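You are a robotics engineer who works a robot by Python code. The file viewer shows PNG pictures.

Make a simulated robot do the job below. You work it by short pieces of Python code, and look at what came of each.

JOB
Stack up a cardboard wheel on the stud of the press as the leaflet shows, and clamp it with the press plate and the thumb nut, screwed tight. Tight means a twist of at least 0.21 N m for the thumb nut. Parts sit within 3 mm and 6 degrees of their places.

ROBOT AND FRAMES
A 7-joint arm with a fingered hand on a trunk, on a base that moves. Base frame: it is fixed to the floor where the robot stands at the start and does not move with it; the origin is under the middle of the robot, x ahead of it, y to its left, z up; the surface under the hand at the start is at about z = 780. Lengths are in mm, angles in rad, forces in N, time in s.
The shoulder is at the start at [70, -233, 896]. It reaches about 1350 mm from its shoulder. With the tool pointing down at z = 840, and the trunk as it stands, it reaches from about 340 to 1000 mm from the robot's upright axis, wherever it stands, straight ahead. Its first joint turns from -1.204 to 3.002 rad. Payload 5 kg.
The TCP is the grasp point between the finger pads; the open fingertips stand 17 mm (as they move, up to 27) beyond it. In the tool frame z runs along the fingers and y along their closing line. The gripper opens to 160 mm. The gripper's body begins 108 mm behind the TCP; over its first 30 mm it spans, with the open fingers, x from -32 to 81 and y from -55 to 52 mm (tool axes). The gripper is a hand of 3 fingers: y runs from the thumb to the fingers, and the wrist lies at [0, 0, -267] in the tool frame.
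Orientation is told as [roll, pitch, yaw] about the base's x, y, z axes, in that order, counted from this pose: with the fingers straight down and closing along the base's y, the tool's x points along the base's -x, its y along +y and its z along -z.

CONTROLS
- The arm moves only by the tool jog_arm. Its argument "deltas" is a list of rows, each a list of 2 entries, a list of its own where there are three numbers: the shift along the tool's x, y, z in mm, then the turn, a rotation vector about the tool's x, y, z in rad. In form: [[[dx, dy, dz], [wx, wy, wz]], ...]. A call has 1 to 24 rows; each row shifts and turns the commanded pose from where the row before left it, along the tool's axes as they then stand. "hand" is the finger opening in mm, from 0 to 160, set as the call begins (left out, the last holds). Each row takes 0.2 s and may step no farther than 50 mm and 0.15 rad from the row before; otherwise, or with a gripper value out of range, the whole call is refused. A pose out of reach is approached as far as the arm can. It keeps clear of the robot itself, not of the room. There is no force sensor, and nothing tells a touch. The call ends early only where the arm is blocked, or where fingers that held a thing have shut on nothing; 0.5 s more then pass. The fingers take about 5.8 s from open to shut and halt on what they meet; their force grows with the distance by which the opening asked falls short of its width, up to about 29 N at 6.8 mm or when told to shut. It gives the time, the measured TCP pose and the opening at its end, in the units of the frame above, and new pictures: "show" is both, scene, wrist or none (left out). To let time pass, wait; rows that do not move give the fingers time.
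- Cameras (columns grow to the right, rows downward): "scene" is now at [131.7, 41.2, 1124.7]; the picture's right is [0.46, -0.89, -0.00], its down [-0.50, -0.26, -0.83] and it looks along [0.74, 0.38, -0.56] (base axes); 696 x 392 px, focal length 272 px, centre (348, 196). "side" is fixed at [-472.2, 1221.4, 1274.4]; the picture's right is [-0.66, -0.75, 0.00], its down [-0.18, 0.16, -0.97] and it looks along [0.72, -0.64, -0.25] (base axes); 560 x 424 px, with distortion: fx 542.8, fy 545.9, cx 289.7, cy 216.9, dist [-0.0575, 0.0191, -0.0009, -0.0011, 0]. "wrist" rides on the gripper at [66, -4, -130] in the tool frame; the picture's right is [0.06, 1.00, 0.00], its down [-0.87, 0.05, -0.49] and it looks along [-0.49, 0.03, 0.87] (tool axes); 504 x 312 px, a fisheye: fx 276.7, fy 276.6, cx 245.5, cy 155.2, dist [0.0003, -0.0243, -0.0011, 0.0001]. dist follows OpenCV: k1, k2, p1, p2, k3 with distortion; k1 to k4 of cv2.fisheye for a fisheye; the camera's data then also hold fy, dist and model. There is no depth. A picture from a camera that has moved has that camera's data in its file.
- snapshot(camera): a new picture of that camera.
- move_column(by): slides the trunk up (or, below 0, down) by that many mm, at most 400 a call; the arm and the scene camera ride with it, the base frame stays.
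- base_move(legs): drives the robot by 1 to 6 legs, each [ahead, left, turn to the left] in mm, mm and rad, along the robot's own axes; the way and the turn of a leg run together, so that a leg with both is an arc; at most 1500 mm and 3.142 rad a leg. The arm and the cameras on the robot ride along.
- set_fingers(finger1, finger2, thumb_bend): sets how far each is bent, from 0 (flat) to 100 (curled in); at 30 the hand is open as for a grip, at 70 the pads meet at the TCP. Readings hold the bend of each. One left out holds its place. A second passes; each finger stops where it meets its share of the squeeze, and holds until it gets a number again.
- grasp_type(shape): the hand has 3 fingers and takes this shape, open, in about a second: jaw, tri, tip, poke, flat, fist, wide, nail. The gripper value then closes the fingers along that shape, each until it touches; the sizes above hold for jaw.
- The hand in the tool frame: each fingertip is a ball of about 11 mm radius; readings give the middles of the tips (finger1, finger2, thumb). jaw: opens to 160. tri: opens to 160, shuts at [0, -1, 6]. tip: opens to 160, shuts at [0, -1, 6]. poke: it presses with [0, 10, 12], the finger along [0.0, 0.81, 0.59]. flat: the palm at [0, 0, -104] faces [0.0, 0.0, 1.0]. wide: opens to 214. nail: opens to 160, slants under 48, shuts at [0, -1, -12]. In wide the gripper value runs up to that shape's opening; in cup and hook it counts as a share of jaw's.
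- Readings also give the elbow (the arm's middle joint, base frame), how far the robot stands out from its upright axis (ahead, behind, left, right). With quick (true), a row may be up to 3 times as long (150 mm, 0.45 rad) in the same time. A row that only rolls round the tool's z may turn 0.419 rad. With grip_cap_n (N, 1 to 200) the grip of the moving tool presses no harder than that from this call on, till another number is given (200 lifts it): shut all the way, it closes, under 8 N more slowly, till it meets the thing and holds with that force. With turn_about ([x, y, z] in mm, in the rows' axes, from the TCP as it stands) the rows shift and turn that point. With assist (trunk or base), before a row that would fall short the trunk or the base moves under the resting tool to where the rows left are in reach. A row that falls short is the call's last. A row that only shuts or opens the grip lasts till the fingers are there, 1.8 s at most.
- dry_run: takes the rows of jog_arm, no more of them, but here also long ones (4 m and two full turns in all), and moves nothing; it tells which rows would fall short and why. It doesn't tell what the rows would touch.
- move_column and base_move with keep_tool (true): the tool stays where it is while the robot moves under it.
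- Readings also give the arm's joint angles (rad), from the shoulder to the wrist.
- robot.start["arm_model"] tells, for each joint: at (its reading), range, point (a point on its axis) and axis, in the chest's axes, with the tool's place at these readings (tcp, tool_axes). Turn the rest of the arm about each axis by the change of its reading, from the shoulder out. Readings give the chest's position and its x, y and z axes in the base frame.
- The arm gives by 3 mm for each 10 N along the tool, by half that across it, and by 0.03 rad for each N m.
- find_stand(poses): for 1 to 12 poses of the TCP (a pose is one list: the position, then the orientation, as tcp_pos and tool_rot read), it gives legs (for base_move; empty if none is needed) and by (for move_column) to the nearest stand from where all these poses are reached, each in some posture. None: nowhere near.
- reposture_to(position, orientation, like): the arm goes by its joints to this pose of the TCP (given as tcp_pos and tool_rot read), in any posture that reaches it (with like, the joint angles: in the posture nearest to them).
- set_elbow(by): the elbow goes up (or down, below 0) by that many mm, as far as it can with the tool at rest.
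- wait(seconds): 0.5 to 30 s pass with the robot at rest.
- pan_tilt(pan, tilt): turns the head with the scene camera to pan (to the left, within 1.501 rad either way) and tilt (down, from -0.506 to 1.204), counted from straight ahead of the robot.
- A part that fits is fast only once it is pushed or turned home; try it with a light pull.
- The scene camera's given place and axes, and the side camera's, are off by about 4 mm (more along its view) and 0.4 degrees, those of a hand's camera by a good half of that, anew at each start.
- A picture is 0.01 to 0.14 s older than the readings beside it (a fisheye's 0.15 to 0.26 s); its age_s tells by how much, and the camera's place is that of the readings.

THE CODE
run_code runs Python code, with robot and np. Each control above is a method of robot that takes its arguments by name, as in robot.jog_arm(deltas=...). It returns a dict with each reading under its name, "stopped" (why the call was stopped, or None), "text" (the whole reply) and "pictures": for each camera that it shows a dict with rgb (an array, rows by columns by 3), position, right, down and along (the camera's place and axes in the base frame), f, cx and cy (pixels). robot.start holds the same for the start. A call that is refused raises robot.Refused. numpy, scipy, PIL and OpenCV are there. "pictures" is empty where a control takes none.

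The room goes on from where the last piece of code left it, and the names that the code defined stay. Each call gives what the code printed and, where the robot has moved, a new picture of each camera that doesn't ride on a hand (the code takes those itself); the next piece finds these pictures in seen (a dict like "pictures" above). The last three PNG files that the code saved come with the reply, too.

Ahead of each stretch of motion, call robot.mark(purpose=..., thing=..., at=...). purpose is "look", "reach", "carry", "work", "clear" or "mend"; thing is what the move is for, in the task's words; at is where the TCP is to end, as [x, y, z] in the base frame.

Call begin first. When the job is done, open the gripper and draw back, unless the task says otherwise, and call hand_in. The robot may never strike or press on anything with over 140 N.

Request:
begin()

```text
The code runs in /workdir/runs/start0.
time: 0.0
tcp_pos: [240.4, 416.5, 1220.5]
tool_rot: [0.0, 0.001, -0.001]
opening: 160.1
shape: jaw
bend: [30.0, 30.0, 30.0]
fingertips: [[14.4, 89.5, 7.1], [-14.4, 90.9, 6.6], [-0.8, -92.7, 4.9]]
joint angles: [2.958, -0.262, -1.873, 1.215, 1.084, 1.682, -2.353]
elbow: [176.6, -51.7, 1417.7]
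trunk travel left (down, up): [-286.0, 654.0]
robot x, y, heading: [1.6, 2.9, -0.003]
stands out: [376.0, 280.0, 518.0, 318.0]
chest position: [1.6, 1.0, 894.6]
chest axes: [[1.0, 0.0, -0.0017], [0.0, 1.0, -0.0002], [0.0017, 0.0002, 1.0]]
head pan, tilt: [0.475, 0.593]
at 0 s; pictures: scene, side
```

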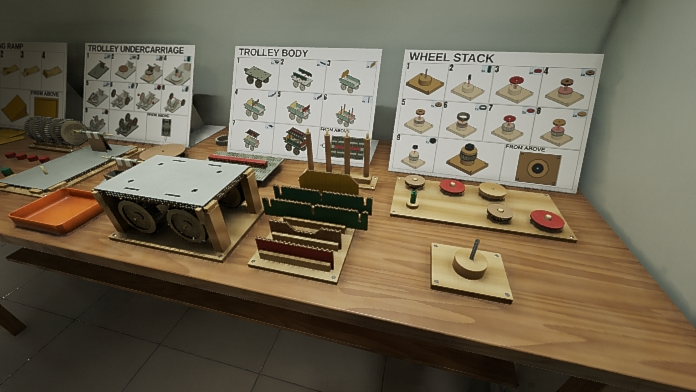

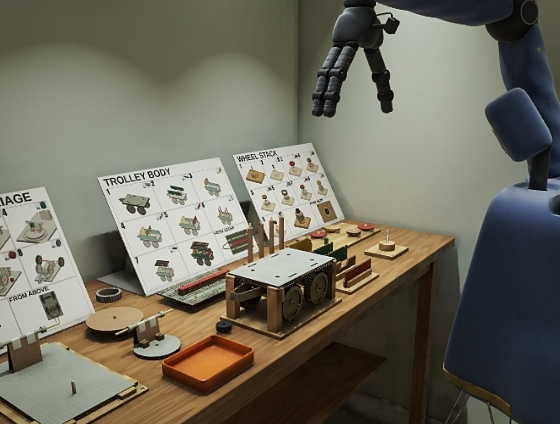

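```python
import cv2, json
from PIL import Image
print(robot.start.keys())
print(robot.start['text'])
print(robot.start['arm_model'])
p=robot.start['pictures']['scene']
print({k:v for k,v in p.items() if k!='rgb'})
def crop(p,box,s,name):
    im=p['rgb'] if isinstance(p,dict) else p
    x0,y0,x1,y1=box
    c=cv2.resize(im[y0:y1,x0:x1],None,fx=s,fy=s,interpolation=cv2.INTER_CUBIC)
    Image.fromarray(c).save(name)
crop(p,(380,40,620,200),5,'a.png')
crop(p,(380,160,620,320),5,'b.png')
w=robot.snapshot(camera='wrist')
print(w['text'])
Image.fromarray(w['pictures']['wrist']['rgb']).resize((1008,624)).save('w.png')
```

```text
dict_keys(['stopped', 'text', 'time', 'tcp_pos', 'tool_rot', 'opening', 'shape', 'bend', 'fingertips', 'joint angles', 'elbow', 'trunk travel left (down, up)', 'robot x, y, heading', 'stands out', 'chest position', 'chest axes', 'head pan, tilt', 'pictures', 'arm_model'])
time: 0.0
tcp_pos: [240.4, 416.5, 1220.5]
tool_rot: [0.0, 0.001, -0.001]
opening: 160.1
shape: jaw
bend: [30.0, 30.0, 30.0]
fingertips: [[14.4, 89.5, 7.1], [-14.4, 90.9, 6.6], [-0.8, -92.7, 4.9]]
joint angles: [2.958, -0.262, -1.873, 1.215, 1.084, 1.682, -2.353]
elbow: [176.6, -51.7, 1417.7]
trunk travel left (down, up): [-286.0, 654.0]
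robot x, y, heading: [1.6, 2.9, -0.003]
stands out: [376.0, 280.0, 518.0, 318.0]
chest position: [1.6, 1.0, 894.6]
chest axes: [[1.0, 0.0, -0.0017], [0.0, 1.0, -0.0002], [0.0017, 0.0002, 1.0]]
head pan, tilt: [0.475, 0.593]
{'at': [2.95833, -0.26267, -1.87239, 1.21457, 1.08367, 1.68215, -2.35288], 'range': [[-1.15192, 2.96706], [-0.40143, 2.56563], [-2.56563, 2.56563], [0.03491, 2.51327], [-1.46608, 1.46608], [-2.00713, 2.00713], [-3.00197, 3.00197]], 'point': [[68.4, -145.5, 0.6], [68.4, -233.4, 0.6], [97.8, -189.7, 160.6], [175.7, -53.0, 522.9], [302.7, 349.1, 582.7], [236.3, 415.1, 593.0], [236.4, 415.1, 538.0]], 'axis': [[0.0, -1.0, -0.0002], [0.9836, 0.0, -0.1805], [0.1743, 0.2594, 0.9499], [-0.9531, 0.2868, 0.0966], [0.0771, -0.0785, 0.9939], [-0.7047, -0.7095, -0.0013], [0.0017, 0.0002, -1.0]], 'slides': [False, False, False, False, False, False, False], 'tcp': [236.7, 415.1, 326.3], 'tool_axes': [[-1.0, 0.0, -0.0017], [0.0, 1.0, 0.0002], [0.0017, 0.0002, -1.0]]}
{'position': array([ 131.7,   41.2, 1124.7]), 'right': array([ 4.567e-01, -8.896e-01, -6.000e-04]), 'down': array([-0.4988, -0.2555, -0.8282]), 'along': array([ 0.7366,  0.3785, -0.5604]), 'f': 271.8, 'cx': 348.0, 'cy': 196.0, 'age_s': 0.098}
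taken
at 0 s; pictures: a.png, b.png, w.png
```

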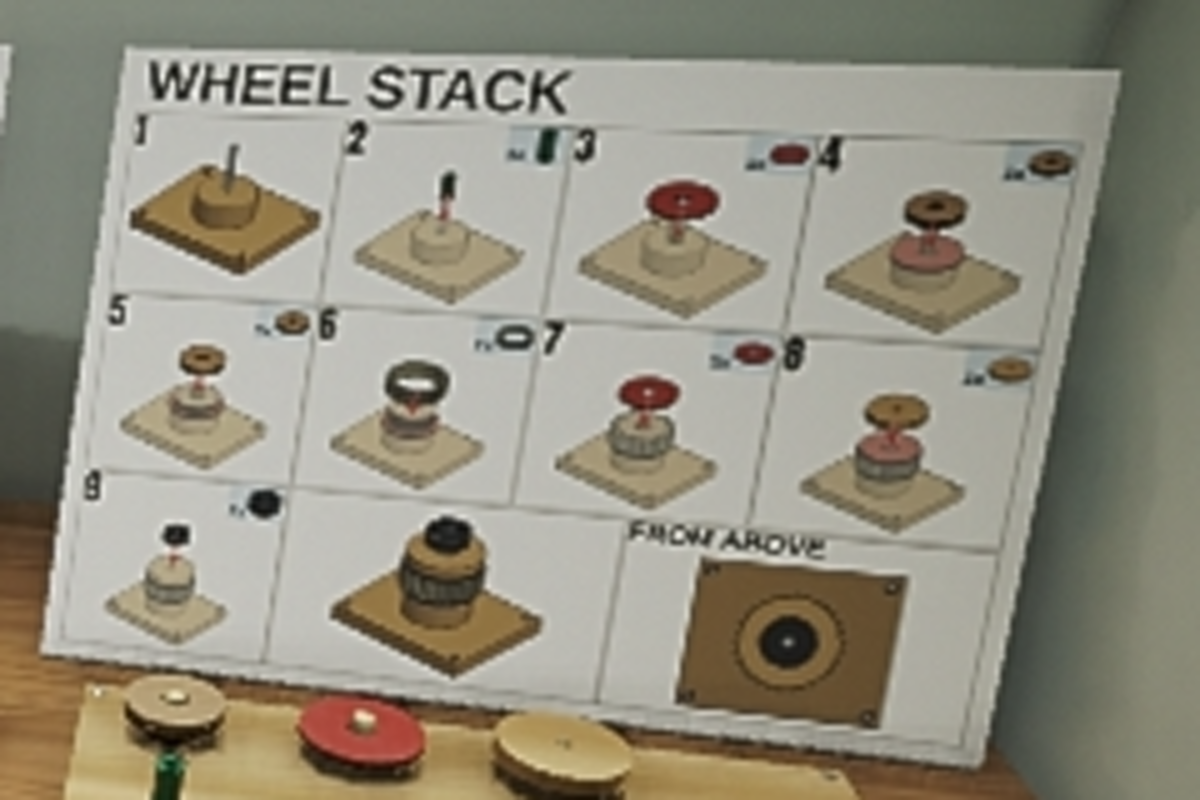

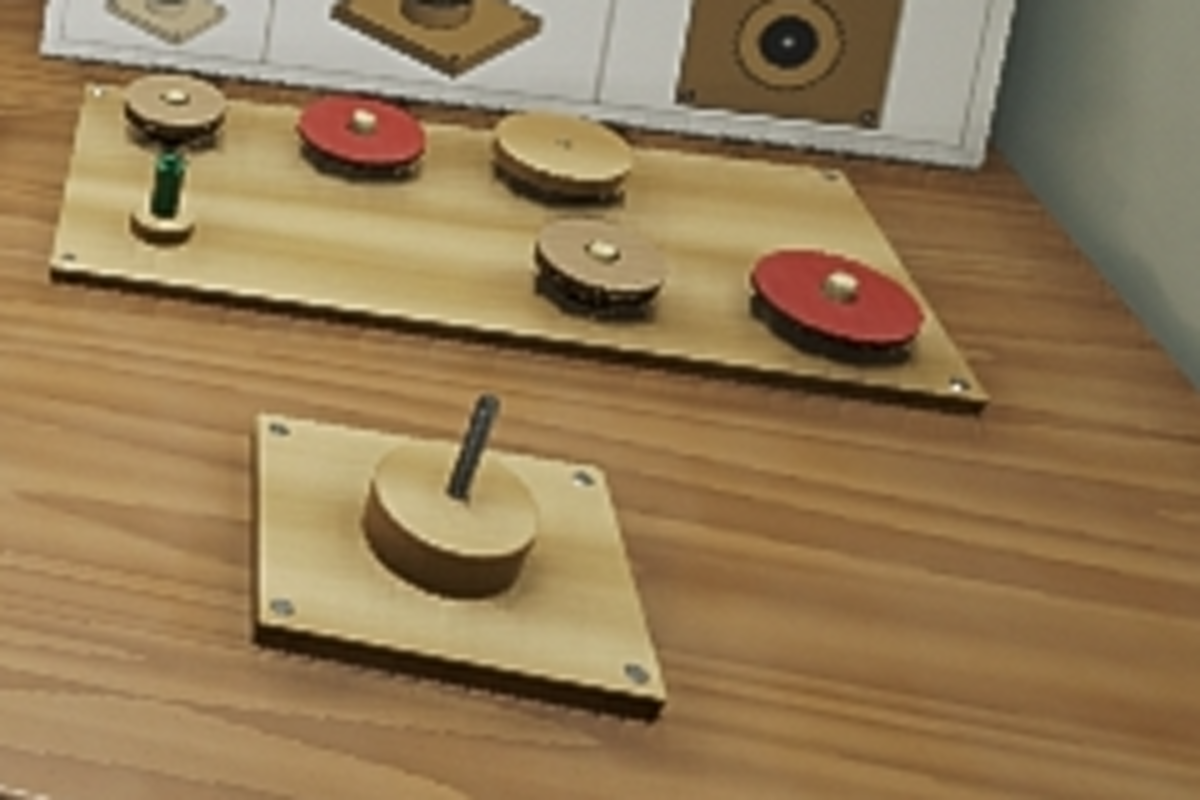

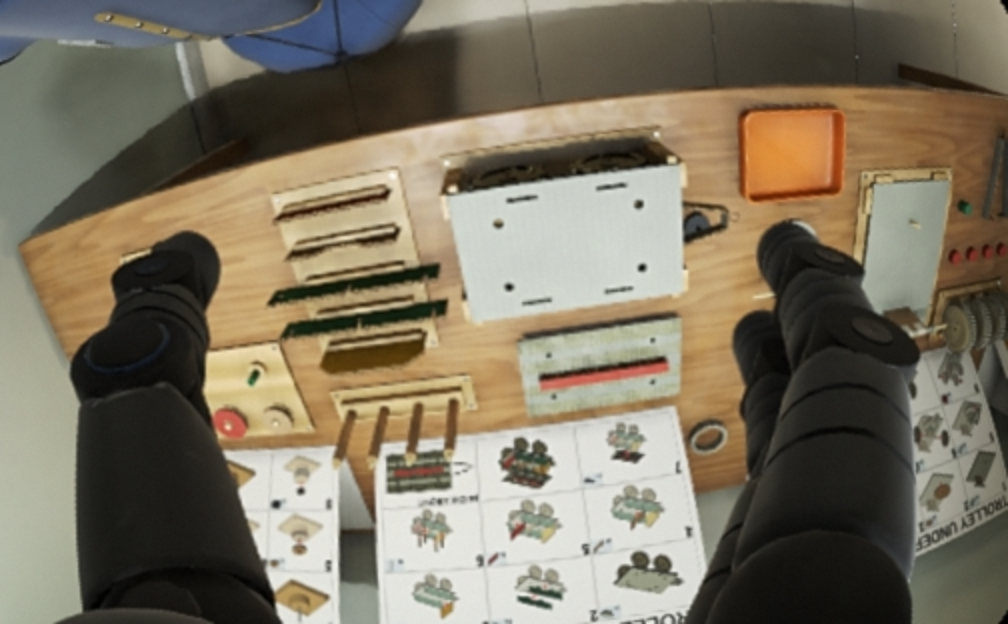

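```python
ps=robot.start['pictures']['side']
print({k:v for k,v in ps.items() if k!='rgb'})
pw=w['pictures']['wrist']
print({k:v for k,v in pw.items() if k!='rgb'})
crop(ps,(60,240,300,400),5,'a.png')
crop(p,(100,100,300,230),6,'b.png')
crop(pw,(300,70,440,250),6,'w.png')
```

```text
{'position': array([-472.2, 1221.4, 1274.4]), 'right': array([-0.6642, -0.7475,  0.    ]), 'down': array([-0.1832,  0.1628, -0.9695]), 'along': array([ 0.7248, -0.644 , -0.2451]), 'f': 542.8, 'cx': 289.7, 'cy': 216.9, 'fy': 545.9, 'dist': array([-0.0575,  0.0191, -0.0009, -0.0011,  0.    ]), 'model': 'radial', 'age_s': 0.09}
{'position': array([ 175.9,  411.2, 1350.4]), 'right': array([-6.170e-02,  9.981e-01,  3.000e-04]), 'down': array([0.8702, 0.0537, 0.4898]), 'along': array([ 0.4888,  0.0305, -0.8719]), 'f': 276.7, 'cx': 245.5, 'cy': 155.2, 'fy': 276.6, 'dist': array([ 0.0003, -0.0243, -0.0011,  0.0001]), 'model': 'fisheye', 'age_s': 0.215}
at 0 s; pictures: a.png, b.png, w.png
```

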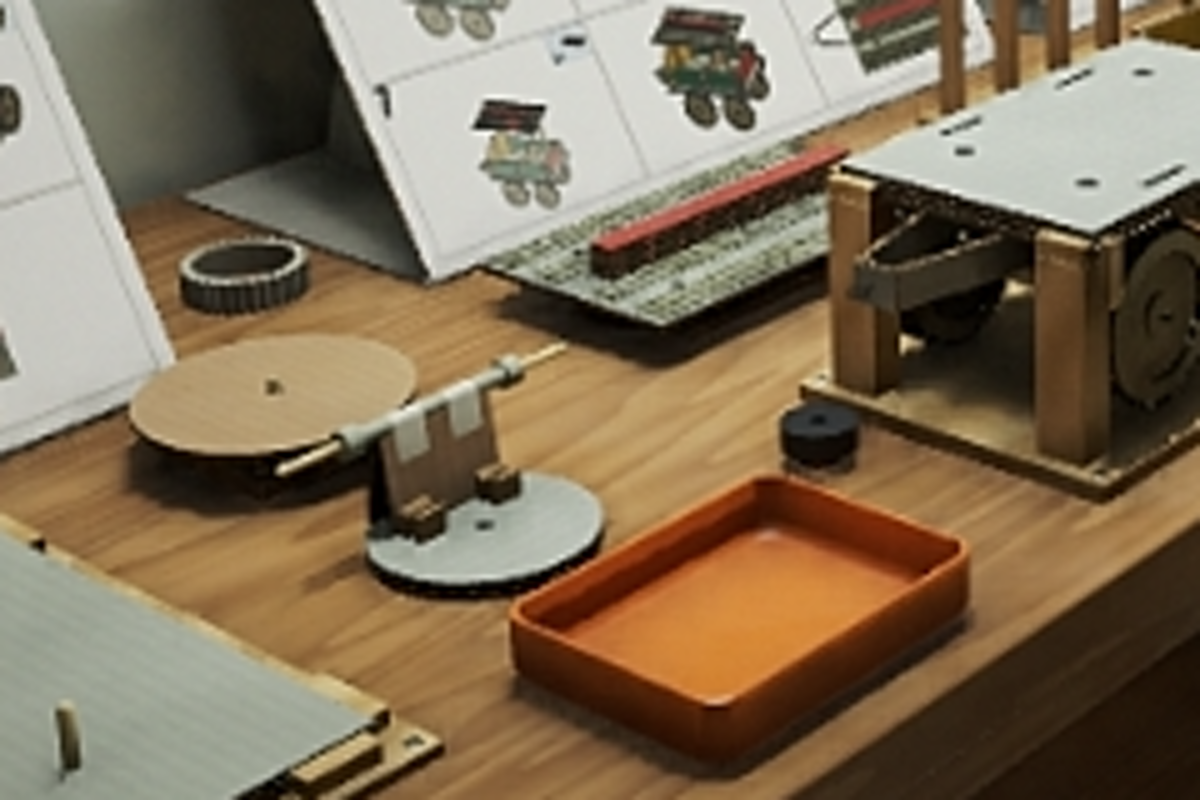

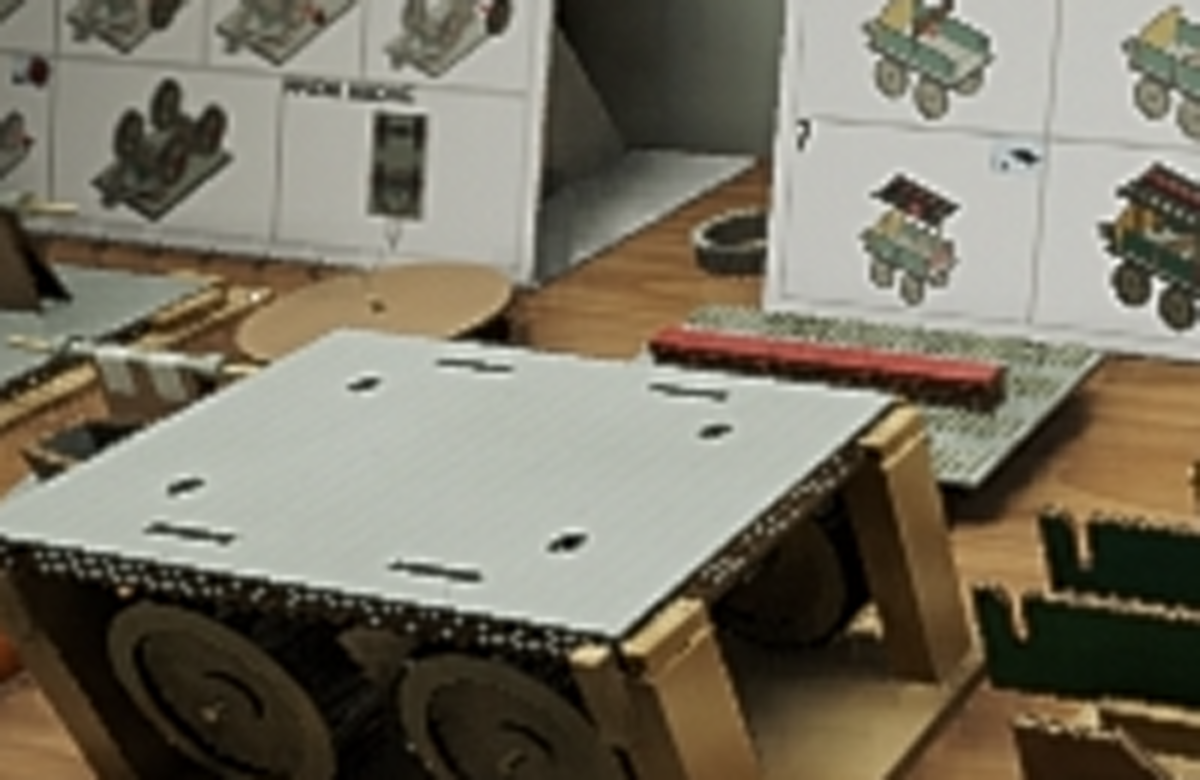

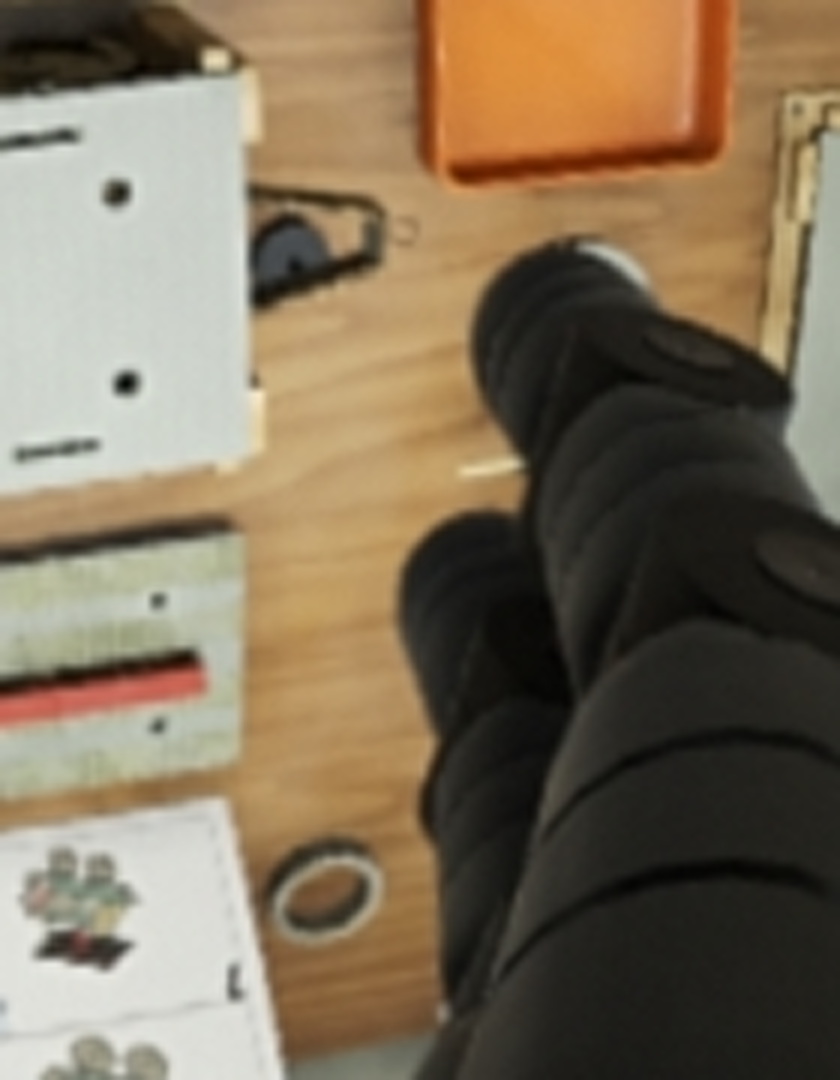

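```python
from scipy.spatial.transform import Rotation as Rot
from scipy.optimize import least_squares
np.set_printoptions(precision=2,suppress=True,linewidth=160)
def camR(p): 
    M=np.array([p['right'],p['down'],p['along']],float).T
    u,s,vt=np.linalg.svd(M); return u@vt
def Kof(p): return np.array([[p['f'],0,p['cx']],[0,p.get('fy',p['f']),p['cy']],[0,0,1.]])
def ray(p,uv):
    uv=np.array(uv,float).reshape(-1,1,2); m=p.get('model')
    if m=='fisheye': n=cv2.fisheye.undistortPoints(uv,Kof(p),np.array(p['dist'],float))
    elif m: n=cv2.undistortPoints(uv,Kof(p),np.array(p['dist'],float))
    else: n=(uv-[p['cx'],p['cy']])/p['f']
    n=n.reshape(-1,2); d=np.c_[n,np.ones(len(n))]@camR(p).T
    d/=np.linalg.norm(d,axis=1,keepdims=True)
    return d.squeeze()
def proj(p,X):
    X=np.array(X,float).reshape(-1,3); c=(X-p['position'])@camR(p); m=p.get('model')
    if m=='fisheye': uv,_=cv2.fisheye.projectPoints(c.reshape(-1,1,3),np.zeros(3),np.zeros(3),Kof(p),np.array(p['dist'],float))
    elif m: uv,_=cv2.projectPoints(c.reshape(-1,1,3),np.zeros(3),np.zeros(3),Kof(p),np.array(p['dist'],float))
    else: uv=c[:,:2]/c[:,2:]*p['f']+[p['cx'],p['cy']]
    return uv.reshape(-1,2).squeeze()
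def onz(p,uv,z):
    d=ray(p,uv); o=np.array(p['position'],float)
    return o+d*((z-o[2])/d[...,2])[...,None]
def tri(obs):
    A=np.zeros((3,3));b=np.zeros(3)
    for p_,uv in obs:
        d=ray(p_,uv);M=np.eye(3)-np.outer(d,d);A+=M;b+=M@p_['position']
    X=np.linalg.solve(A,b)
    return X,[np.round(proj(p_,X)-uv,2) for p_,uv in obs]
def un(box,s,xy): return (np.array(xy,float)+.5)/s-.5+box[:2]
S0,D0,W0=p,ps,pw
bs=np.array((60,240));bw=np.array((300,70));bb=np.array((380,160));bc=np.array((100,100));ba=np.array((380,40))
print('nut',tri([(D0,un(bs,5,(819,418))),(W0,un(bw,6,(294,263)))]))
print('tyre',tri([(D0,un(bs,5,(244,260))),(W0,un(bw,6,(326,899)))]))
print('drawbar tip',tri([(D0,un(bs,5,(868,266))),(W0,un(bw,6,(380,238)))]))
print('hole',tri([(D0,un(bs,5,(964,150))),(W0,un(bw,6,(126,383))),(S0,un(bc,6,(364,384)))]))
print('hole',tri([(D0,un(bs,5,(1087,182))),(W0,un(bw,6,(116,192))),(S0,un(bc,6,(184,486)))]))
print('leaf corner',tri([(D0,un(bs,5,(432,281))),(W0,un(bw,6,(224,797))),(S0,un(bc,6,(760,320)))]))
for n,xy in dict(jigcorner1=(800,400),jigcorner2=(1102,502),tray1=(765,478),tray2=(968,545),leafL=(175,365),leafBack=(186,197)).items(): print(n,onz(D0,un(bs,5,xy),780 if 'tray' not in n else 805))
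crop(D0,(280,180,460,300),6,'a.png')
crop(W0,(40,100,200,260),6,'w.png')
```

```text
nut (array([365.8 , 653.2 , 800.19]), [array([0.77, 0.44]), array([0.44, 0.67])])
tyre (array([680.82, 756.71, 798.21]), [array([0.95, 0.96]), array([0.52, 0.91])])
drawbar tip (array([329.95, 650.57, 874.72]), [array([1.57, 0.92]), array([0.99, 1.52])])
hole (array([379.56, 566.58, 888.92]), [array([0.8 , 0.75]), array([0.56, 0.3 ]), array([ 0.38, -0.71])])
hole (array([317.32, 552.22, 888.7 ]), [array([0.75, 0.7 ]), array([0.44, 0.16]), array([ 0.45, -0.86])])
leaf corner (array([622.36, 691.3 , 786.77]), [array([1.18, 1.6 ]), array([ 0.99, -0.45]), array([ 0.99, -1.59])])
jigcorner1 [424.23 624.93 780.  ]
jigcorner2 [267.75 589.38 780.  ]
tray1 [330.14 704.72 805.  ]
tray2 [237.03 679.45 805.  ]
leafL [634.95 812.77 780.  ]
leafBack [834.09 724.86 780.  ]
at 0 s; pictures: a.png, w.png
```

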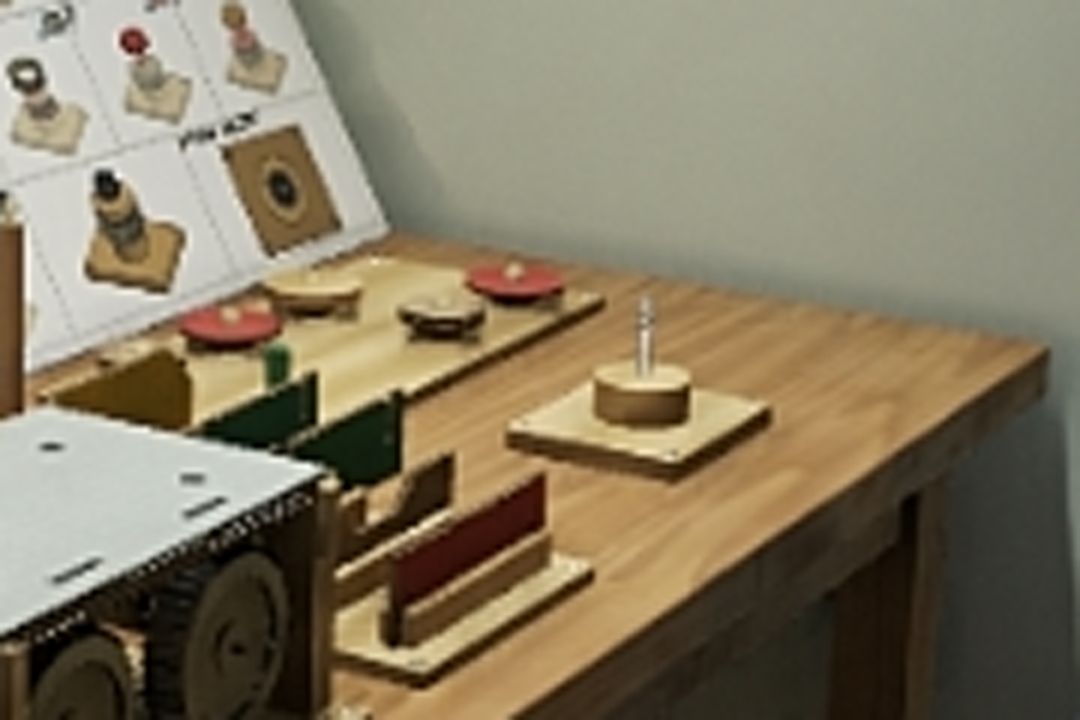

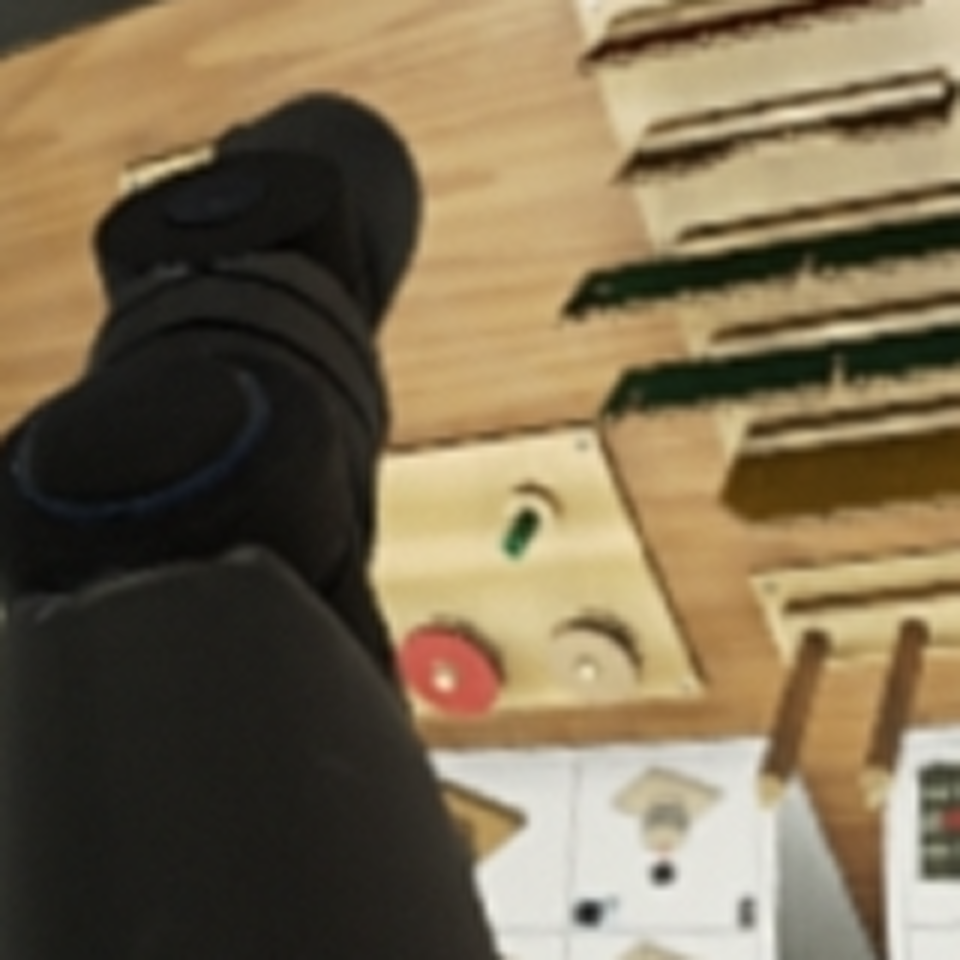

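```python
bs2=np.array((280,180));bw2=np.array((40,100))
T={}
def t(n,s=None,d=None,w_=None):
    o=[]
    if s:o.append((S0,un(bb,5,s)))
    if d:o.append((D0,un(bs2,6,d)))
    if w_:o.append((W0,un(bw2,6,w_)))
    T[n]=tri(o); print(n,*T[n])
t('studtop',(488,399),(645,298))
t('studbase',(456,496),(645,376))
t('sleevetop',(171,158),(276,347),(514,548))
t('sleevebase',(163,215),None,(530,513))
t('redA peg',(364,116),(232,312),(441,681))
t('coreA peg',(176,95),None,(587,671))
t('plate',(564,144),(312,281))
t('coreB peg',(602,248),(441,304))
t('redB peg',(842,279),(514,266))
t('press c1',(256,623),(674,461))
t('press c2',(665,700),(772,406))
t('press c3',(259,414),(506,428))
t('board c',(987,399),(604,297))
t('board screw',(68,258),None,(581,444))
t('board screw2',(97,92),None,(684,687))
print('leaflet', tri([(S0,un(ba,5,(125,46))),(D0,(233,155))]), tri([(S0,un(ba,5,(1121,70))),(D0,(311.5,141))]), tri([(S0,un(ba,5,(982,768))),(D0,un(bs2,6,(390,232)))]))
print('table edge',onz(S0,[(0,235),(348,318),(640,386)],780), onz(S0,[(590,210),(696,340)],780),onz(D0,un(bs2,6,(1048,347)),780))
```

```text
studtop [469.48   8.18 856.4 ] [array([-0.01,  0.29]), array([-0.08, -0.12])]
studbase [468.27   7.42 817.81] [array([0.  , 0.57]), array([-0.19, -0.22])]
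sleevetop [593.48 132.48 828.49] [array([-0.52,  0.61]), array([0.5 , 0.09]), array([0.07, 0.95])]
sleevebase [590.46 130.98 803.97] [array([-0.23,  0.23]), array([-0.14,  0.2 ])]
redA peg [687.17  70.24 815.17] [array([0.  , 0.32]), array([ 0.42, -0.05]), array([0.39, 0.46])]
coreA peg [668.24 148.64 815.38] [array([-0.04,  0.05]), array([-0.03,  0.04])]
plate [708.02  -9.23 812.92] [array([ 0.01, -0.06]), array([0.02, 0.04])]
coreB peg [631.04 -26.78 813.69] [array([-0.04,  0.42]), array([-0.12, -0.22])]
redB peg [ 647.57 -105.18  816.36] [array([ 0.  , -0.03]), array([0.01, 0.01])]
press c1 [414.33  51.02 796.77] [array([-0. , -0.2]), array([0.07, 0.07])]
press c2 [438.24 -55.35 796.68] [array([0.1 , 0.89]), array([-0.29, -0.27])]
press c3 [501.25  70.07 796.62] [array([-0.01,  0.16]), array([-0.06, -0.08])]
board c [ 624.16 -153.96  795.72] [array([-0.01,  0.64]), array([-0.19, -0.28])]
board screw [557.02 158.4  795.85] [array([ 0.02, -0.02]), array([ 0.01, -0.02])]
board screw2 [686.97 188.86 797.54] [array([ 0.33, -0.34]), array([ 0.22, -0.32])]
leaflet (array([ 865.84,  262.04, 1051.35]), [array([ 0.11, -0.59]), array([0.02, 0.43])]) (array([ 946.19, -144.34, 1055.31]), [array([ 0.91, -1.66]), array([-0.02,  0.87])]) (array([ 806.27, -177.82,  793.13]), [array([-0.02,  0.12]), array([-0.03, -0.07])])
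table edge [[ 172.51  793.54  780.  ]
 [ 321.3   138.77  780.  ]
 [ 397.35 -187.33  780.  ]] [[ 769.89 -202.48  780.  ]
 [ 496.09 -267.61  780.  ]] [ 431.52 -297.55  780.  ]
at 0 s; pictures: none, as the robot has not moved
```

```python
def hz(p1,uv1,p2,uv2):
    a=ray(p1,uv1)[:2];b=ray(p2,uv2)[:2]
    t_=np.linalg.solve(np.c_[a,-b],(p2['position']-p1['position'])[:2]); return p1['position'][:2]+a*t_[0]
c=hz(S0,(614,25),D0,(297,60)); TH=np.radians(12.9)
U=np.array([np.cos(TH),np.sin(TH),0]);V=np.array([-np.sin(TH),np.cos(TH),0])
print('corner',c,c@U[:2],c@V[:2])
R0=np.diag([-1.,1,-1])
def Rof(rpy): return Rot.from_euler('xyz',rpy).as_matrix()@R0
def rpyof(R): return Rot.from_matrix(R@R0.T).as_euler('xyz')
def rowsto(P,R,wps):
    rows=[]
    for P2,R2 in wps:
        rows.append([(R.T@(np.array(P2,float)-P)).tolist(),Rot.from_matrix(R.T@R2).as_rotvec().tolist()]);P,R=np.array(P2,float),R2
    return rows
P=np.array(robot.start['tcp_pos']);R=Rof(robot.start['tool_rot'])
r=robot.dry_run(deltas=rowsto(P,R,[([560,130,1000],Rof([0,0,0])),([592,131,820],Rof([0,0,0])),([592,131,880],Rof([0,0,0])),([469,8,880],Rof([0,0,0])),([469,8,825],Rof([0,0,0])),([647,-105,810],Rof([0,0,0]))]))
print(r)
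print(robot.find_stand(poses=[[469,8,830,0,0,0],[647,-105,810,0,0,0],[708,-9,810,0,0,0],[680,757,795,0,0,0.2],[366,653,795,0,0,0]]))
print(robot.find_stand(poses=[[469,8,830,0,0,0],[680,757,795,0,-0.4,0.2]]))
```

```text
corner [1042.53 -160.36] 980.4195222300204 -389.0548394843766
{'stopped': None, 'text': 'would fall short: row 1, 2, 3, 4, 5, 6 (row 1: joint 1, 5 at its end (1 is at the shoulder); short by 411.0 mm and 0.017 rad; another posture of the arm reaches the last pose; with assist the robot looks for a place from which the rows are in reach)\nfingertips at the last pose, as now bent (base frame): [[632.0, -16.0, 803.0], [662.0, -16.0, 803.0], [647.0, -198.0, 805.0]]', 'would fall short': 'row 1, 2, 3, 4, 5, 6 (row 1: joint 1, 5 at its end (1 is at the shoulder); short by 411.0 mm and 0.017 rad; another posture of the arm reaches the last pose; with assist the robot looks for a place from which the rows are in reach)', 'fingertips at the last pose, as now bent (base frame)': [[632.0, -16.0, 803.0], [662.0, -16.0, 803.0], [647.0, -198.0, 805.0]], 'pictures': {}}
{'stopped': None, 'text': 'legs: [[0.0, 375.0, 0.0]]\nby: 0.0', 'legs': [[0.0, 375.0, 0.0]], 'by': 0.0, 'pictures': {}}
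{'stopped': None, 'text': 'legs: [[0.0, 375.0, 0.0]]\nby: 0.0', 'legs': [[0.0, 375.0, 0.0]], 'by': 0.0, 'pictures': {}}
at 0 s; pictures: scene, side
```

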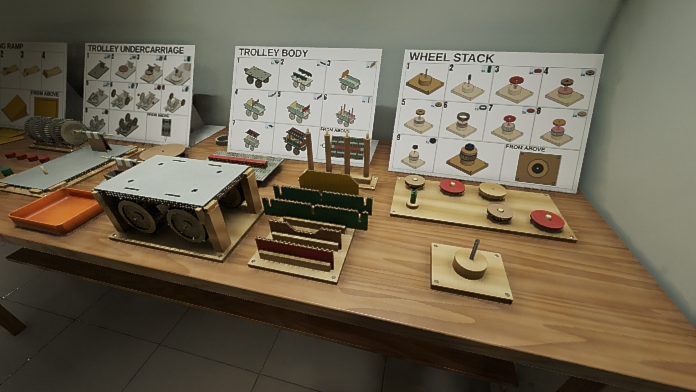

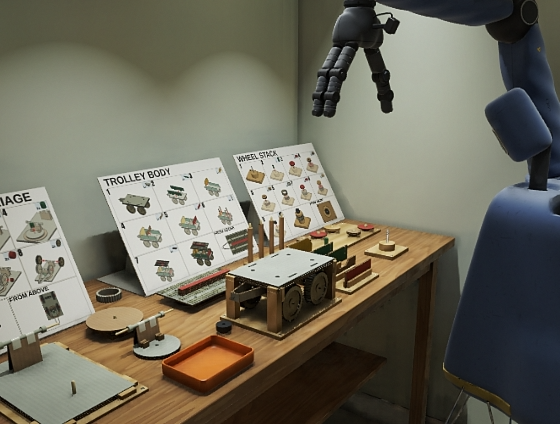

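```python
AM=robot.start['arm_model']
q0=np.array(AM['at']);RNG=np.array(AM['range']);PT=np.array(AM['point']);AX=np.array(AM['axis']);AX/=np.linalg.norm(AX,axis=1,keepdims=True)
TA=np.array(AM['tool_axes']).T
def rotm(a,t):
    K=np.array([[0,-a[2],a[1]],[a[2],0,-a[0]],[-a[1],a[0],0]]);return np.eye(3)+np.sin(t)*K+(1-np.cos(t))*K@K
def fk(q,ch):
    Rr=rotm([0,0,1],ch[3]);tt=np.array(ch[:3],float);pts=[]
    for i in range(7):
        pts.append(Rr@PT[i]+tt)
        Ri=rotm(AX[i],q[i]-q0[i]);tt=tt+Rr@(PT[i]-Ri@PT[i]);Rr=Rr@Ri
    return Rr@np.array(AM['tcp'])+tt,Rr@TA,np.array(pts)
def ik(P,R,ch,qi,wq=0.0,qref=None):
    qref=qi if qref is None else qref
    def f(q):
        p_,r_,_=fk(q,ch);return np.r_[(p_-P),300*Rot.from_matrix(r_@R.T).as_rotvec(),wq*(q-qref)]
    s=least_squares(f,np.clip(qi,RNG[:,0]+1e-3,RNG[:,1]-1e-3),bounds=(RNG[:,0],RNG[:,1]),max_nfev=100)
    return s.x,np.linalg.norm(s.fun[:6])
rng=np.random.default_rng(0)
mid=RNG.mean(1);half=(RNG[:,1]-RNG[:,0])/2
def best(P,R,ch,n=6):
    out=[]
    for k in range(n):
        q,e=ik(np.array(P,float),R,ch,mid+half*rng.uniform(-.8,.8,7),wq=3/half,qref=mid)
        if e<2 and not any(np.abs(q-o).max()<.2 for o in out): out.append(q)
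    return out
for dv,dz in [(420,0),(420,150),(420,300)]:
    ch=[*(V*dv)[:2],895+dz,0.]
    print('stand',ch)
    for n,Pp,yaw in [('stud',[469,8,830],-.3),('redB',[647,-105,810],-.3),('sleeve',[592,131,820],-.3),('tyre',[680,757,795],.22),('nut',[366,653,795],0.2)]:
        for q in best(Pp,Rof([0,0,yaw]),ch):
            pts=fk(q,ch)[2];print(' ',n,q,'elbow',pts[3],'v',round(pts[3]@V))
```

```text
stand [np.float64(-93.76504872459958), np.float64(409.39970156031313), 895, 0.0]
  stud [-0.15  2.5   0.22  2.18 -0.92  0.7   1.34] elbow [  77.46 -151.82 1341.45] v -165
  stud [ 2.86 -0.18  2.57  2.19  0.42  0.76  1.64] elbow [ 160.11  258.4  1420.64] v 216
  redB [ 2.47  0.87 -2.41  1.63 -1.47  0.53  0.85] elbow [ 233.51 -236.73 1177.55] v -283
  redB [-0.45  2.57  0.16  1.7  -0.89  0.78  1.05] elbow [ 214.5  -124.84 1306.43] v -170
  sleeve [-0.51  2.57  0.62  1.96 -1.04  0.68  1.45] elbow [ 237.98 -111.61 1301.49] v -162
  sleeve [ 2.66 -0.39  2.57  1.98  0.81  0.74  2.08] elbow [ 246.95  372.13 1347.52] v 308
  tyre [ 2.28 -0.37 -2.23  1.1  -0.98  0.99  1.34] elbow [ 377.9   409.19 1211.6 ] v 314
  nut [ 2.29 -0.02 -1.67  1.97 -1.14  0.61  1.9 ] elbow [ 398.6   226.29 1262.46] v 132
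stand [np.float64(-93.76504872459958), np.float64(409.39970156031313), 1045, 0.0]
  stud [ 2.32  1.12 -2.16  2.24 -1.47  0.31  1.34] elbow [ 187.82 -315.84 1217.37] v -350
  stud [-0.37  2.41  0.22  2.26 -0.84  0.41  1.41] elbow [ 162.64 -192.3  1427.48] v -224
  stud [ 2.61 -0.16  2.57  2.27  0.44  0.44  1.62] elbow [ 283.17  244.25 1511.44] v 175
  redB [ 2.13  1.02 -2.13  1.69 -1.47  0.27  0.91] elbow [ 258.49 -284.95 1199.9 ] v -335
  redB [2.4  0.04 2.57 1.79 0.44 0.64 1.67] elbow [ 374.59  133.39 1439.41] v 46
  sleeve [ 2.02  0.84 -1.89  1.99 -1.47  0.28  1.42] elbow [ 342.6  -217.16 1209.58] v -288
  sleeve [-0.68  2.57  0.55  2.04 -0.87  0.45  1.54] elbow [ 302.61 -113.59 1399.71] v -178
  tyre [ 1.9  -0.3  -1.9   1.05 -1.36  0.49  1.14] elbow [ 474.79  377.53 1207.15] v 262
  nut [ 2.07 -0.08 -1.76  2.03 -1.14  0.34  1.94] elbow [ 467.1   260.24 1304.92] v 149
stand [np.float64(-93.76504872459958), np.float64(409.39970156031313), 1195, 0.0]
  stud [ 2.31 -0.14  2.57  2.25  0.51  0.16  1.64] elbow [ 408.77  235.66 1548.91] v 138
  stud [ 1.77  1.19 -1.83  2.22 -1.47  0.01  1.32] elbow [ 215.33 -331.36 1234.57] v -371
  stud [-0.68  2.36  0.24  2.25 -0.76  0.14  1.41] elbow [ 256.75 -211.79 1490.31] v -264
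  redB [ 1.65  1.08 -1.75  1.66 -1.47  0.03  0.88] elbow [ 271.6  -301.85 1213.94] v -355
  redB [-0.86  2.42  0.26  1.75 -0.72  0.38  1.14] elbow [ 321.16 -189.63 1446.71] v -257
  redB [2.17 0.05 2.57 1.77 0.49 0.43 1.7 ] elbow [ 453.94  129.68 1487.13] v 25
  sleeve [-0.92  2.57  0.53  2.02 -0.78  0.23  1.55] elbow [ 377.11 -113.96 1461.61] v -195
  sleeve [ 1.66  0.87 -1.73  1.97 -1.47  0.02  1.4 ] elbow [ 366.08 -227.49 1224.44] v -303
  tyre [ 1.66 -0.3  -1.86  1.01 -1.35  0.24  1.1 ] elbow [ 499.52  375.73 1234.08] v 255
  nut [ 1.81 -0.13 -1.87  1.99 -1.18  0.08  1.9 ] elbow [ 513.84  285.45 1314.56] v 164
at 0 s; pictures: none, as the robot has not moved
```

```python
def family(P,R,ch,seed=np.array([2.2,.5,-2.2,2.,-1.,.4,1.3])):
    out=[];q=seed.copy()
    for j3 in np.arange(-2.55,-1.2,.1):
        def f(x):
            qq=np.r_[x[:2],j3,x[2:]];p_,r_,_=fk(qq,ch);return np.r_[(p_-P),300*Rot.from_matrix(r_@R.T).as_rotvec()]
        s=least_squares(f,np.delete(q,2),method='lm',max_nfev=300)
        if np.linalg.norm(s.fun)<1:
            q=np.r_[s.x[:2],j3,s.x[2:]];m=np.min(np.minimum(q-RNG[:,0],RNG[:,1]-q)[:6])
            if m>0: out.append((m,q.copy(),fk(q,ch)[2][3]))
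    return out
for dv,hd,dz in [(480,0.225,150),(480,0.225,300),(480,0,150),(480,0,300),(480,0,400),(560,-.1,300)]:
    ch=[*(V*dv)[:2],895+dz,hd]
    print('stand',dv,hd,dz)
    for n,Pp,yaw in [('stud',[469,8,830],-.3),('stud hi',[469,8,930],-.3),('redB',[647,-105,810],-.3),('sleeve',[592,131,820],-.3),('tyre',[680,757,795],.22),('tyre hi',[560,730,1000],.22),('nut',[366,653,795],0.2),('nut hi',[366,653,980],0.2),('mid',[450,300,1020],0)]:
        F=family(np.array(Pp,float),Rof([0,0,yaw]),ch)
        if not F: print('  ',n,'none');continue
        b=max(F,key=lambda a:a[0]);print('  ',n,round(b[0],2),b[1],'elbow v',round(b[2]@V),'min',round(min(a[2]@V for a in F)),'n',len(F))
```

```text
stand 480 0.225 150
   stud none
   stud hi none
   redB none
   sleeve 0.09 [ 2.48  1.11 -2.45  2.07 -1.38  0.31  1.34] elbow v -246 min -253 n 3
   tyre 0.38 [ 2.05  0.04 -2.15  1.42 -1.09  0.56  1.38] elbow v 254 min 222 n 8
   tyre hi 0.42 [ 2.44  0.08 -2.15  1.67 -0.99  0.82  1.58] elbow v 231 min 194 n 8
   nut 0.28 [ 2.08  0.23 -1.85  2.23 -1.14  0.3   2.03] elbow v 156 min 140 n 10
   nut hi 0.36 [ 2.44  0.27 -1.85  2.15 -1.05  0.68  1.97] elbow v 132 min 119 n 10
   mid 0.13 [ 2.84  0.81 -2.35  2.3  -1.25  0.75  1.5 ] elbow v -141 min -166 n 5
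stand 480 0.225 300
   stud none
   stud hi none
   redB 0.12 [ 2.25  1.37 -2.45  1.68 -1.35  0.1   0.79] elbow v -299 min -303 n 7
   sleeve 0.21 [ 2.15  1.17 -2.35  2.05 -1.26  0.08  1.34] elbow v -259 min -274 n 8
   tyre 0.41 [ 1.85  0.04 -2.15  1.39 -1.06  0.37  1.37] elbow v 254 min 215 n 9
   tyre hi 0.42 [ 2.25  0.09 -2.15  1.76 -0.95  0.57  1.65] elbow v 226 min 175 n 9
   nut 0.32 [ 1.92  0.14 -2.05  2.2  -1.03  0.05  2.01] elbow v 201 min 153 n 9
   nut hi 0.29 [ 2.16  0.23 -1.85  2.23 -1.11  0.37  2.02] elbow v 152 min 136 n 10
   mid 0.1 [ 2.44  0.94 -2.15  2.42 -1.32  0.43  1.61] elbow v -190 min -203 n 7
stand 480 0 150
   stud 0.08 [ 2.53  1.12 -2.45  2.16 -1.39  0.32  1.19] elbow v -285 min -292 n 3
   stud hi 0.02 [ 2.75  1.02 -2.55  2.11 -1.41  0.5   1.15] elbow v -251 min -251 n 1
   redB 0.12 [ 2.3   0.96 -2.45  1.61 -1.31  0.38  0.82] elbow v -259 min -274 n 4
   sleeve 0.22 [ 2.31  0.79 -2.35  1.97 -1.19  0.38  1.35] elbow v -206 min -239 n 6
   tyre 0.18 [ 1.94 -0.2  -1.95  1.18 -1.28  0.51  1.17] elbow v 266 min 258 n 8
   tyre hi 0.29 [ 2.35 -0.11 -1.95  1.5  -1.15  0.8   1.41] elbow v 240 min 217 n 9
   nut 0.39 [ 2.14  0.   -1.85  2.12 -1.04  0.35  1.93] elbow v 163 min 134 n 8
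   nut hi 0.47 [ 2.5   0.07 -1.85  2.05 -0.9   0.72  1.9 ] elbow v 158 min 122 n 9
   mid 0.28 [ 2.63  0.62 -2.15  2.19 -1.18  0.74  1.46] elbow v -114 min -157 n 8
stand 480 0 300
   stud 0.19 [ 2.18  1.18 -2.35  2.15 -1.28  0.07  1.19] elbow v -306 min -317 n 7
   stud hi 0.12 [ 2.44  1.14 -2.45  2.17 -1.34  0.24  1.2 ] elbow v -292 min -304 n 4
   redB 0.23 [ 1.97  1.03 -2.25  1.59 -1.24  0.2   0.82] elbow v -285 min -297 n 8
   sleeve 0.31 [ 2.01  0.84 -2.25  1.95 -1.15  0.15  1.34] elbow v -234 min -263 n 9
   tyre 0.2 [ 1.73 -0.2  -1.95  1.15 -1.25  0.31  1.16] elbow v 261 min 248 n 8
   tyre hi 0.3 [ 2.14 -0.1  -1.95  1.59 -1.11  0.56  1.49] elbow v 222 min 196 n 9
   nut 0.35 [ 1.87 -0.05 -1.95  2.08 -1.08  0.08  1.89] elbow v 178 min 143 n 7
   nut hi 0.4 [ 2.22  0.01 -1.85  2.12 -1.    0.42  1.93] elbow v 163 min 128 n 10
   mid 0.21 [ 2.31  0.69 -2.05  2.3  -1.21  0.43  1.56] elbow v -162 min -192 n 9
stand 480 0 400
   stud 0.28 [ 1.9   1.18 -2.25  2.09 -1.19 -0.07  1.15] elbow v -311 min -318 n 11
   stud hi 0.19 [ 2.18  1.18 -2.35  2.15 -1.28  0.07  1.19] elbow v -306 min -317 n 7
   redB 0.32 [ 1.82  1.01 -2.25  1.55 -1.11  0.14  0.82] elbow v -283 min -295 n 12
   sleeve 0.33 [ 1.79  0.86 -2.15  1.89 -1.13  0.01  1.29] elbow v -243 min -260 n 10
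   tyre 0.18 [ 1.57 -0.22 -1.95  1.07 -1.24  0.18  1.1 ] elbow v 267 min 255 n 9
   tyre hi 0.29 [ 1.98 -0.11 -1.95  1.6  -1.14  0.4   1.49] elbow v 215 min 190 n 8
   nut 0.32 [ 1.73 -0.08 -2.05  2.01 -1.06 -0.06  1.84] elbow v 191 min 137 n 7
   nut hi 0.36 [ 2.09 -0.05 -1.95  2.12 -0.97  0.25  1.94] elbow v 186 min 136 n 8
   mid 0.19 [ 2.12  0.69 -2.05  2.32 -1.21  0.23  1.57] elbow v -174 min -201 n 9
stand 560 -0.1 300
   stud 0.22 [ 2.14  1.09 -2.35  1.98 -1.23  0.13  1.01] elbow v -224 min -240 n 8
   stud hi 0.12 [ 2.31  1.08 -2.35  1.99 -1.35  0.25  1.01] elbow v -214 min -226 n 5
   redB 0.26 [ 1.91  0.89 -2.25  1.37 -1.21  0.29  0.66] elbow v -195 min -211 n 9
   sleeve 0.32 [ 1.99  0.78 -2.25  1.81 -1.14  0.2   1.17] elbow v -163 min -193 n 9
   tyre 0.2 [ 1.73 -0.2  -1.95  1.17 -1.25  0.3   1.07] elbow v 283 min 270 n 8
   tyre hi 0.32 [ 2.15 -0.08 -1.95  1.62 -1.11  0.55  1.4 ] elbow v 243 min 213 n 9
   nut 0.36 [ 1.86  0.01 -1.95  2.12 -1.1   0.06  1.77] elbow v 173 min 137 n 8
   nut hi 0.36 [ 2.2   0.07 -1.85  2.16 -1.02  0.4   1.81] elbow v 167 min 127 n 10
   mid 0.29 [ 2.42  0.64 -2.25  2.22 -1.08  0.46  1.37] elbow v -81 min -140 n 8
at 0 s; pictures: none, as the robot has not moved
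```

```python
for dv,hd,dz in [(580,-.1,350),(640,0,350),(600,-.15,350)]:
    ch=[*(V*dv)[:2],895+dz,hd]
    print('stand',dv,hd,dz)
    for n,Pp,yaw in [('stud',[469,8,830],-.56),('stud hi',[469,8,930],-.56),('redB',[647,-105,810],-.56),('sleeve hi',[592,131,1000],-.56),('tyre',[680,757,795],.22),('nut',[366,653,795],0.2),('mid',[450,300,1000],0)]:
        F=family(np.array(Pp,float),Rof([0,0,yaw]),ch)
        if not F: print('  ',n,'none');continue
        b=max(F,key=lambda a:a[0]);print('  ',n,round(b[0],2),b[1],'elbow v',round(b[2]@V),'min',round(min(a[2]@V for a in F)),'n',len(F))
robot.mark(purpose='look',thing='the floor to the left, on the way to the stand',at=[240,416,1220])
r=robot.pan_tilt(pan=1.4,tilt=0.8)
S1=r['pictures']['scene'];print(r['text'])
```

```text
stand 580 -0.1 350
   stud 0.24 [ 1.98  1.13 -2.25  1.92 -1.23  0.06  1.21] elbow v -213 min -222 n 9
   stud hi 0.16 [ 2.22  1.11 -2.35  1.96 -1.3   0.19  1.22] elbow v -202 min -215 n 6
   redB 0.31 [ 1.83  0.88 -2.25  1.3  -1.15  0.28  0.88] elbow v -175 min -189 n 10
   sleeve hi 0.22 [ 2.23  0.75 -2.35  1.8  -1.18  0.39  1.39] elbow v -122 min -161 n 7
   tyre 0.23 [ 1.66 -0.17 -1.95  1.16 -1.24  0.23  1.04] elbow v 287 min 274 n 9
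   nut 0.4 [ 1.83  0.01 -2.05  2.11 -1.03 -0.01  1.74] elbow v 189 min 135 n 8
   mid 0.29 [ 2.29  0.68 -2.25  2.23 -1.1   0.32  1.33] elbow v -90 min -140 n 8
stand 640 0 350
   stud 0.19 [ 2.1   1.3  -2.35  1.85 -1.28  0.06  1.06] elbow v -161 min -165 n 10
   stud hi 0.06 [ 2.36  1.29 -2.45  1.88 -1.4   0.16  1.07] elbow v -155 min -157 n 3
   redB 0.27 [ 1.83  1.02 -2.25  1.2  -1.19  0.29  0.75] elbow v -124 min -134 n 10
   sleeve hi 0.15 [ 2.25  0.95 -2.35  1.75 -1.31  0.34  1.25] elbow v -98 min -113 n 5
   tyre 0.4 [ 1.78 -0.   -2.15  1.35 -1.04  0.32  1.16] elbow v 305 min 265 n 9
   nut 0.31 [ 1.79  0.24 -2.05  2.2  -1.1  -0.07  1.69] elbow v 176 min 134 n 9
   mid 0.22 [ 2.37  0.89 -2.35  2.23 -1.19  0.3   1.21] elbow v -74 min -111 n 7
stand 600 -0.15 350
   stud 0.26 [ 1.97  1.06 -2.25  1.87 -1.2   0.09  1.17] elbow v -190 min -200 n 9
   stud hi 0.2 [ 2.2   1.04 -2.35  1.9  -1.26  0.22  1.19] elbow v -177 min -192 n 6
   redB 0.32 [ 1.81  0.8  -2.25  1.22 -1.14  0.32  0.84] elbow v -148 min -162 n 10
   sleeve hi 0.22 [ 2.15  0.73 -2.25  1.73 -1.24  0.38  1.33] elbow v -109 min -137 n 7
   tyre 0.19 [ 1.65 -0.21 -1.95  1.14 -1.24  0.24  1.  ] elbow v 299 min 287 n 8
   nut 0.4 [ 1.83 -0.   -2.05  2.1  -1.03 -0.    1.69] elbow v 190 min 135 n 8
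   mid 0.32 [ 2.28  0.64 -2.25  2.19 -1.09  0.33  1.28] elbow v -70 min -123 n 8
time: 1.6
tcp_pos: [240.7, 416.4, 1220.6]
tool_rot: [0.0, 0.003, -0.001]
opening: 160.1
shape: jaw
bend: [30.0, 30.0, 30.0]
fingertips: [[14.4, 89.5, 7.1], [-14.4, 90.9, 6.6], [-0.8, -92.7, 4.9]]
joint angles: [2.957, -0.262, -1.871, 1.215, 1.082, 1.684, -2.353]
elbow: [177.6, -50.5, 1416.2]
trunk travel left (down, up): [-286.0, 654.0]
robot x, y, heading: [1.6, 2.9, -0.003]
stands out: [376.0, 280.0, 518.0, 318.0]
chest position: [1.5, 1.0, 894.6]
chest axes: [[1.0, 0.0, -0.0017], [0.0, 1.0, -0.0002], [0.0017, 0.0002, 1.0]]
head pan, tilt: [1.4, 0.801]
at 2 s; pictures: scene, side
```

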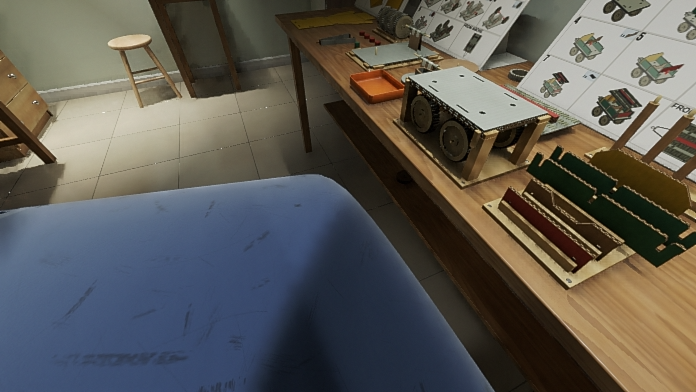

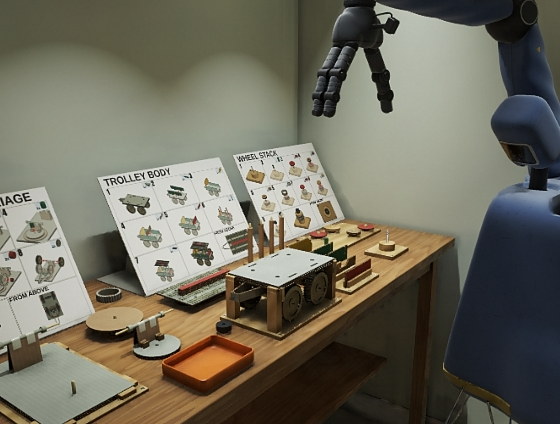

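```python
for z in (0,200,400): x=onz(W0,[(170,35),(205,15),(120,25)],z);print(x,x@U)
phi=-0.08; d=V[:2]*610
leg=rotm([0,0,1],-phi/2)[:2,:2]@d
robot.mark(purpose='reach',thing='a stand that reaches the press, the parts, the tyre and the thumb nut',at=[137,990,1570])
r=robot.base_move(legs=[[float(leg[0]),float(leg[1]),phi]]);print(r['text'])
W1=robot.snapshot(camera='wrist')['pictures']['wrist']
Image.fromarray(W1['rgb']).resize((1008,624)).save('w.png')
```

```text
[[ 287.33   51.27    0.  ]
 [ 188.37  221.21    0.  ]
 [ 221.8  -218.1     0.  ]] [291.52 233.   167.51]
[[ 270.82  104.58  200.  ]
 [ 186.52  249.35  200.  ]
 [ 215.   -124.89  200.  ]] [287.33 237.48 181.69]
[[254.32 157.89 400.  ]
 [184.68 277.49 400.  ]
 [208.2  -31.69 400.  ]] [283.15 241.97 195.87]
time: 5.2
tcp_pos: [142.3, 965.2, 1219.5]
tool_rot: [-0.004, 0.005, -0.085]
opening: 160.2
shape: jaw
bend: [30.0, 30.0, 30.0]
fingertips: [[15.4, 90.3, 5.6], [-15.5, 89.8, 5.6], [-0.8, -92.7, 4.9]]
joint angles: [2.957, -0.264, -1.871, 1.215, 1.082, 1.682, -2.353]
elbow: [40.5, 504.2, 1417.3]
trunk travel left (down, up): [-286.0, 654.0]
robot x, y, heading: [-132.2, 571.4, -0.085]
stands out: [376.0, 280.0, 518.0, 318.0]
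chest position: [-132.0, 571.6, 895.2]
chest axes: [[0.9963, -0.0865, -0.0017], [0.0865, 0.9963, -0.0004], [0.0017, 0.0003, 1.0]]
head pan, tilt: [1.4, 0.801]
at 5 s; pictures: scene, side, w.png
```

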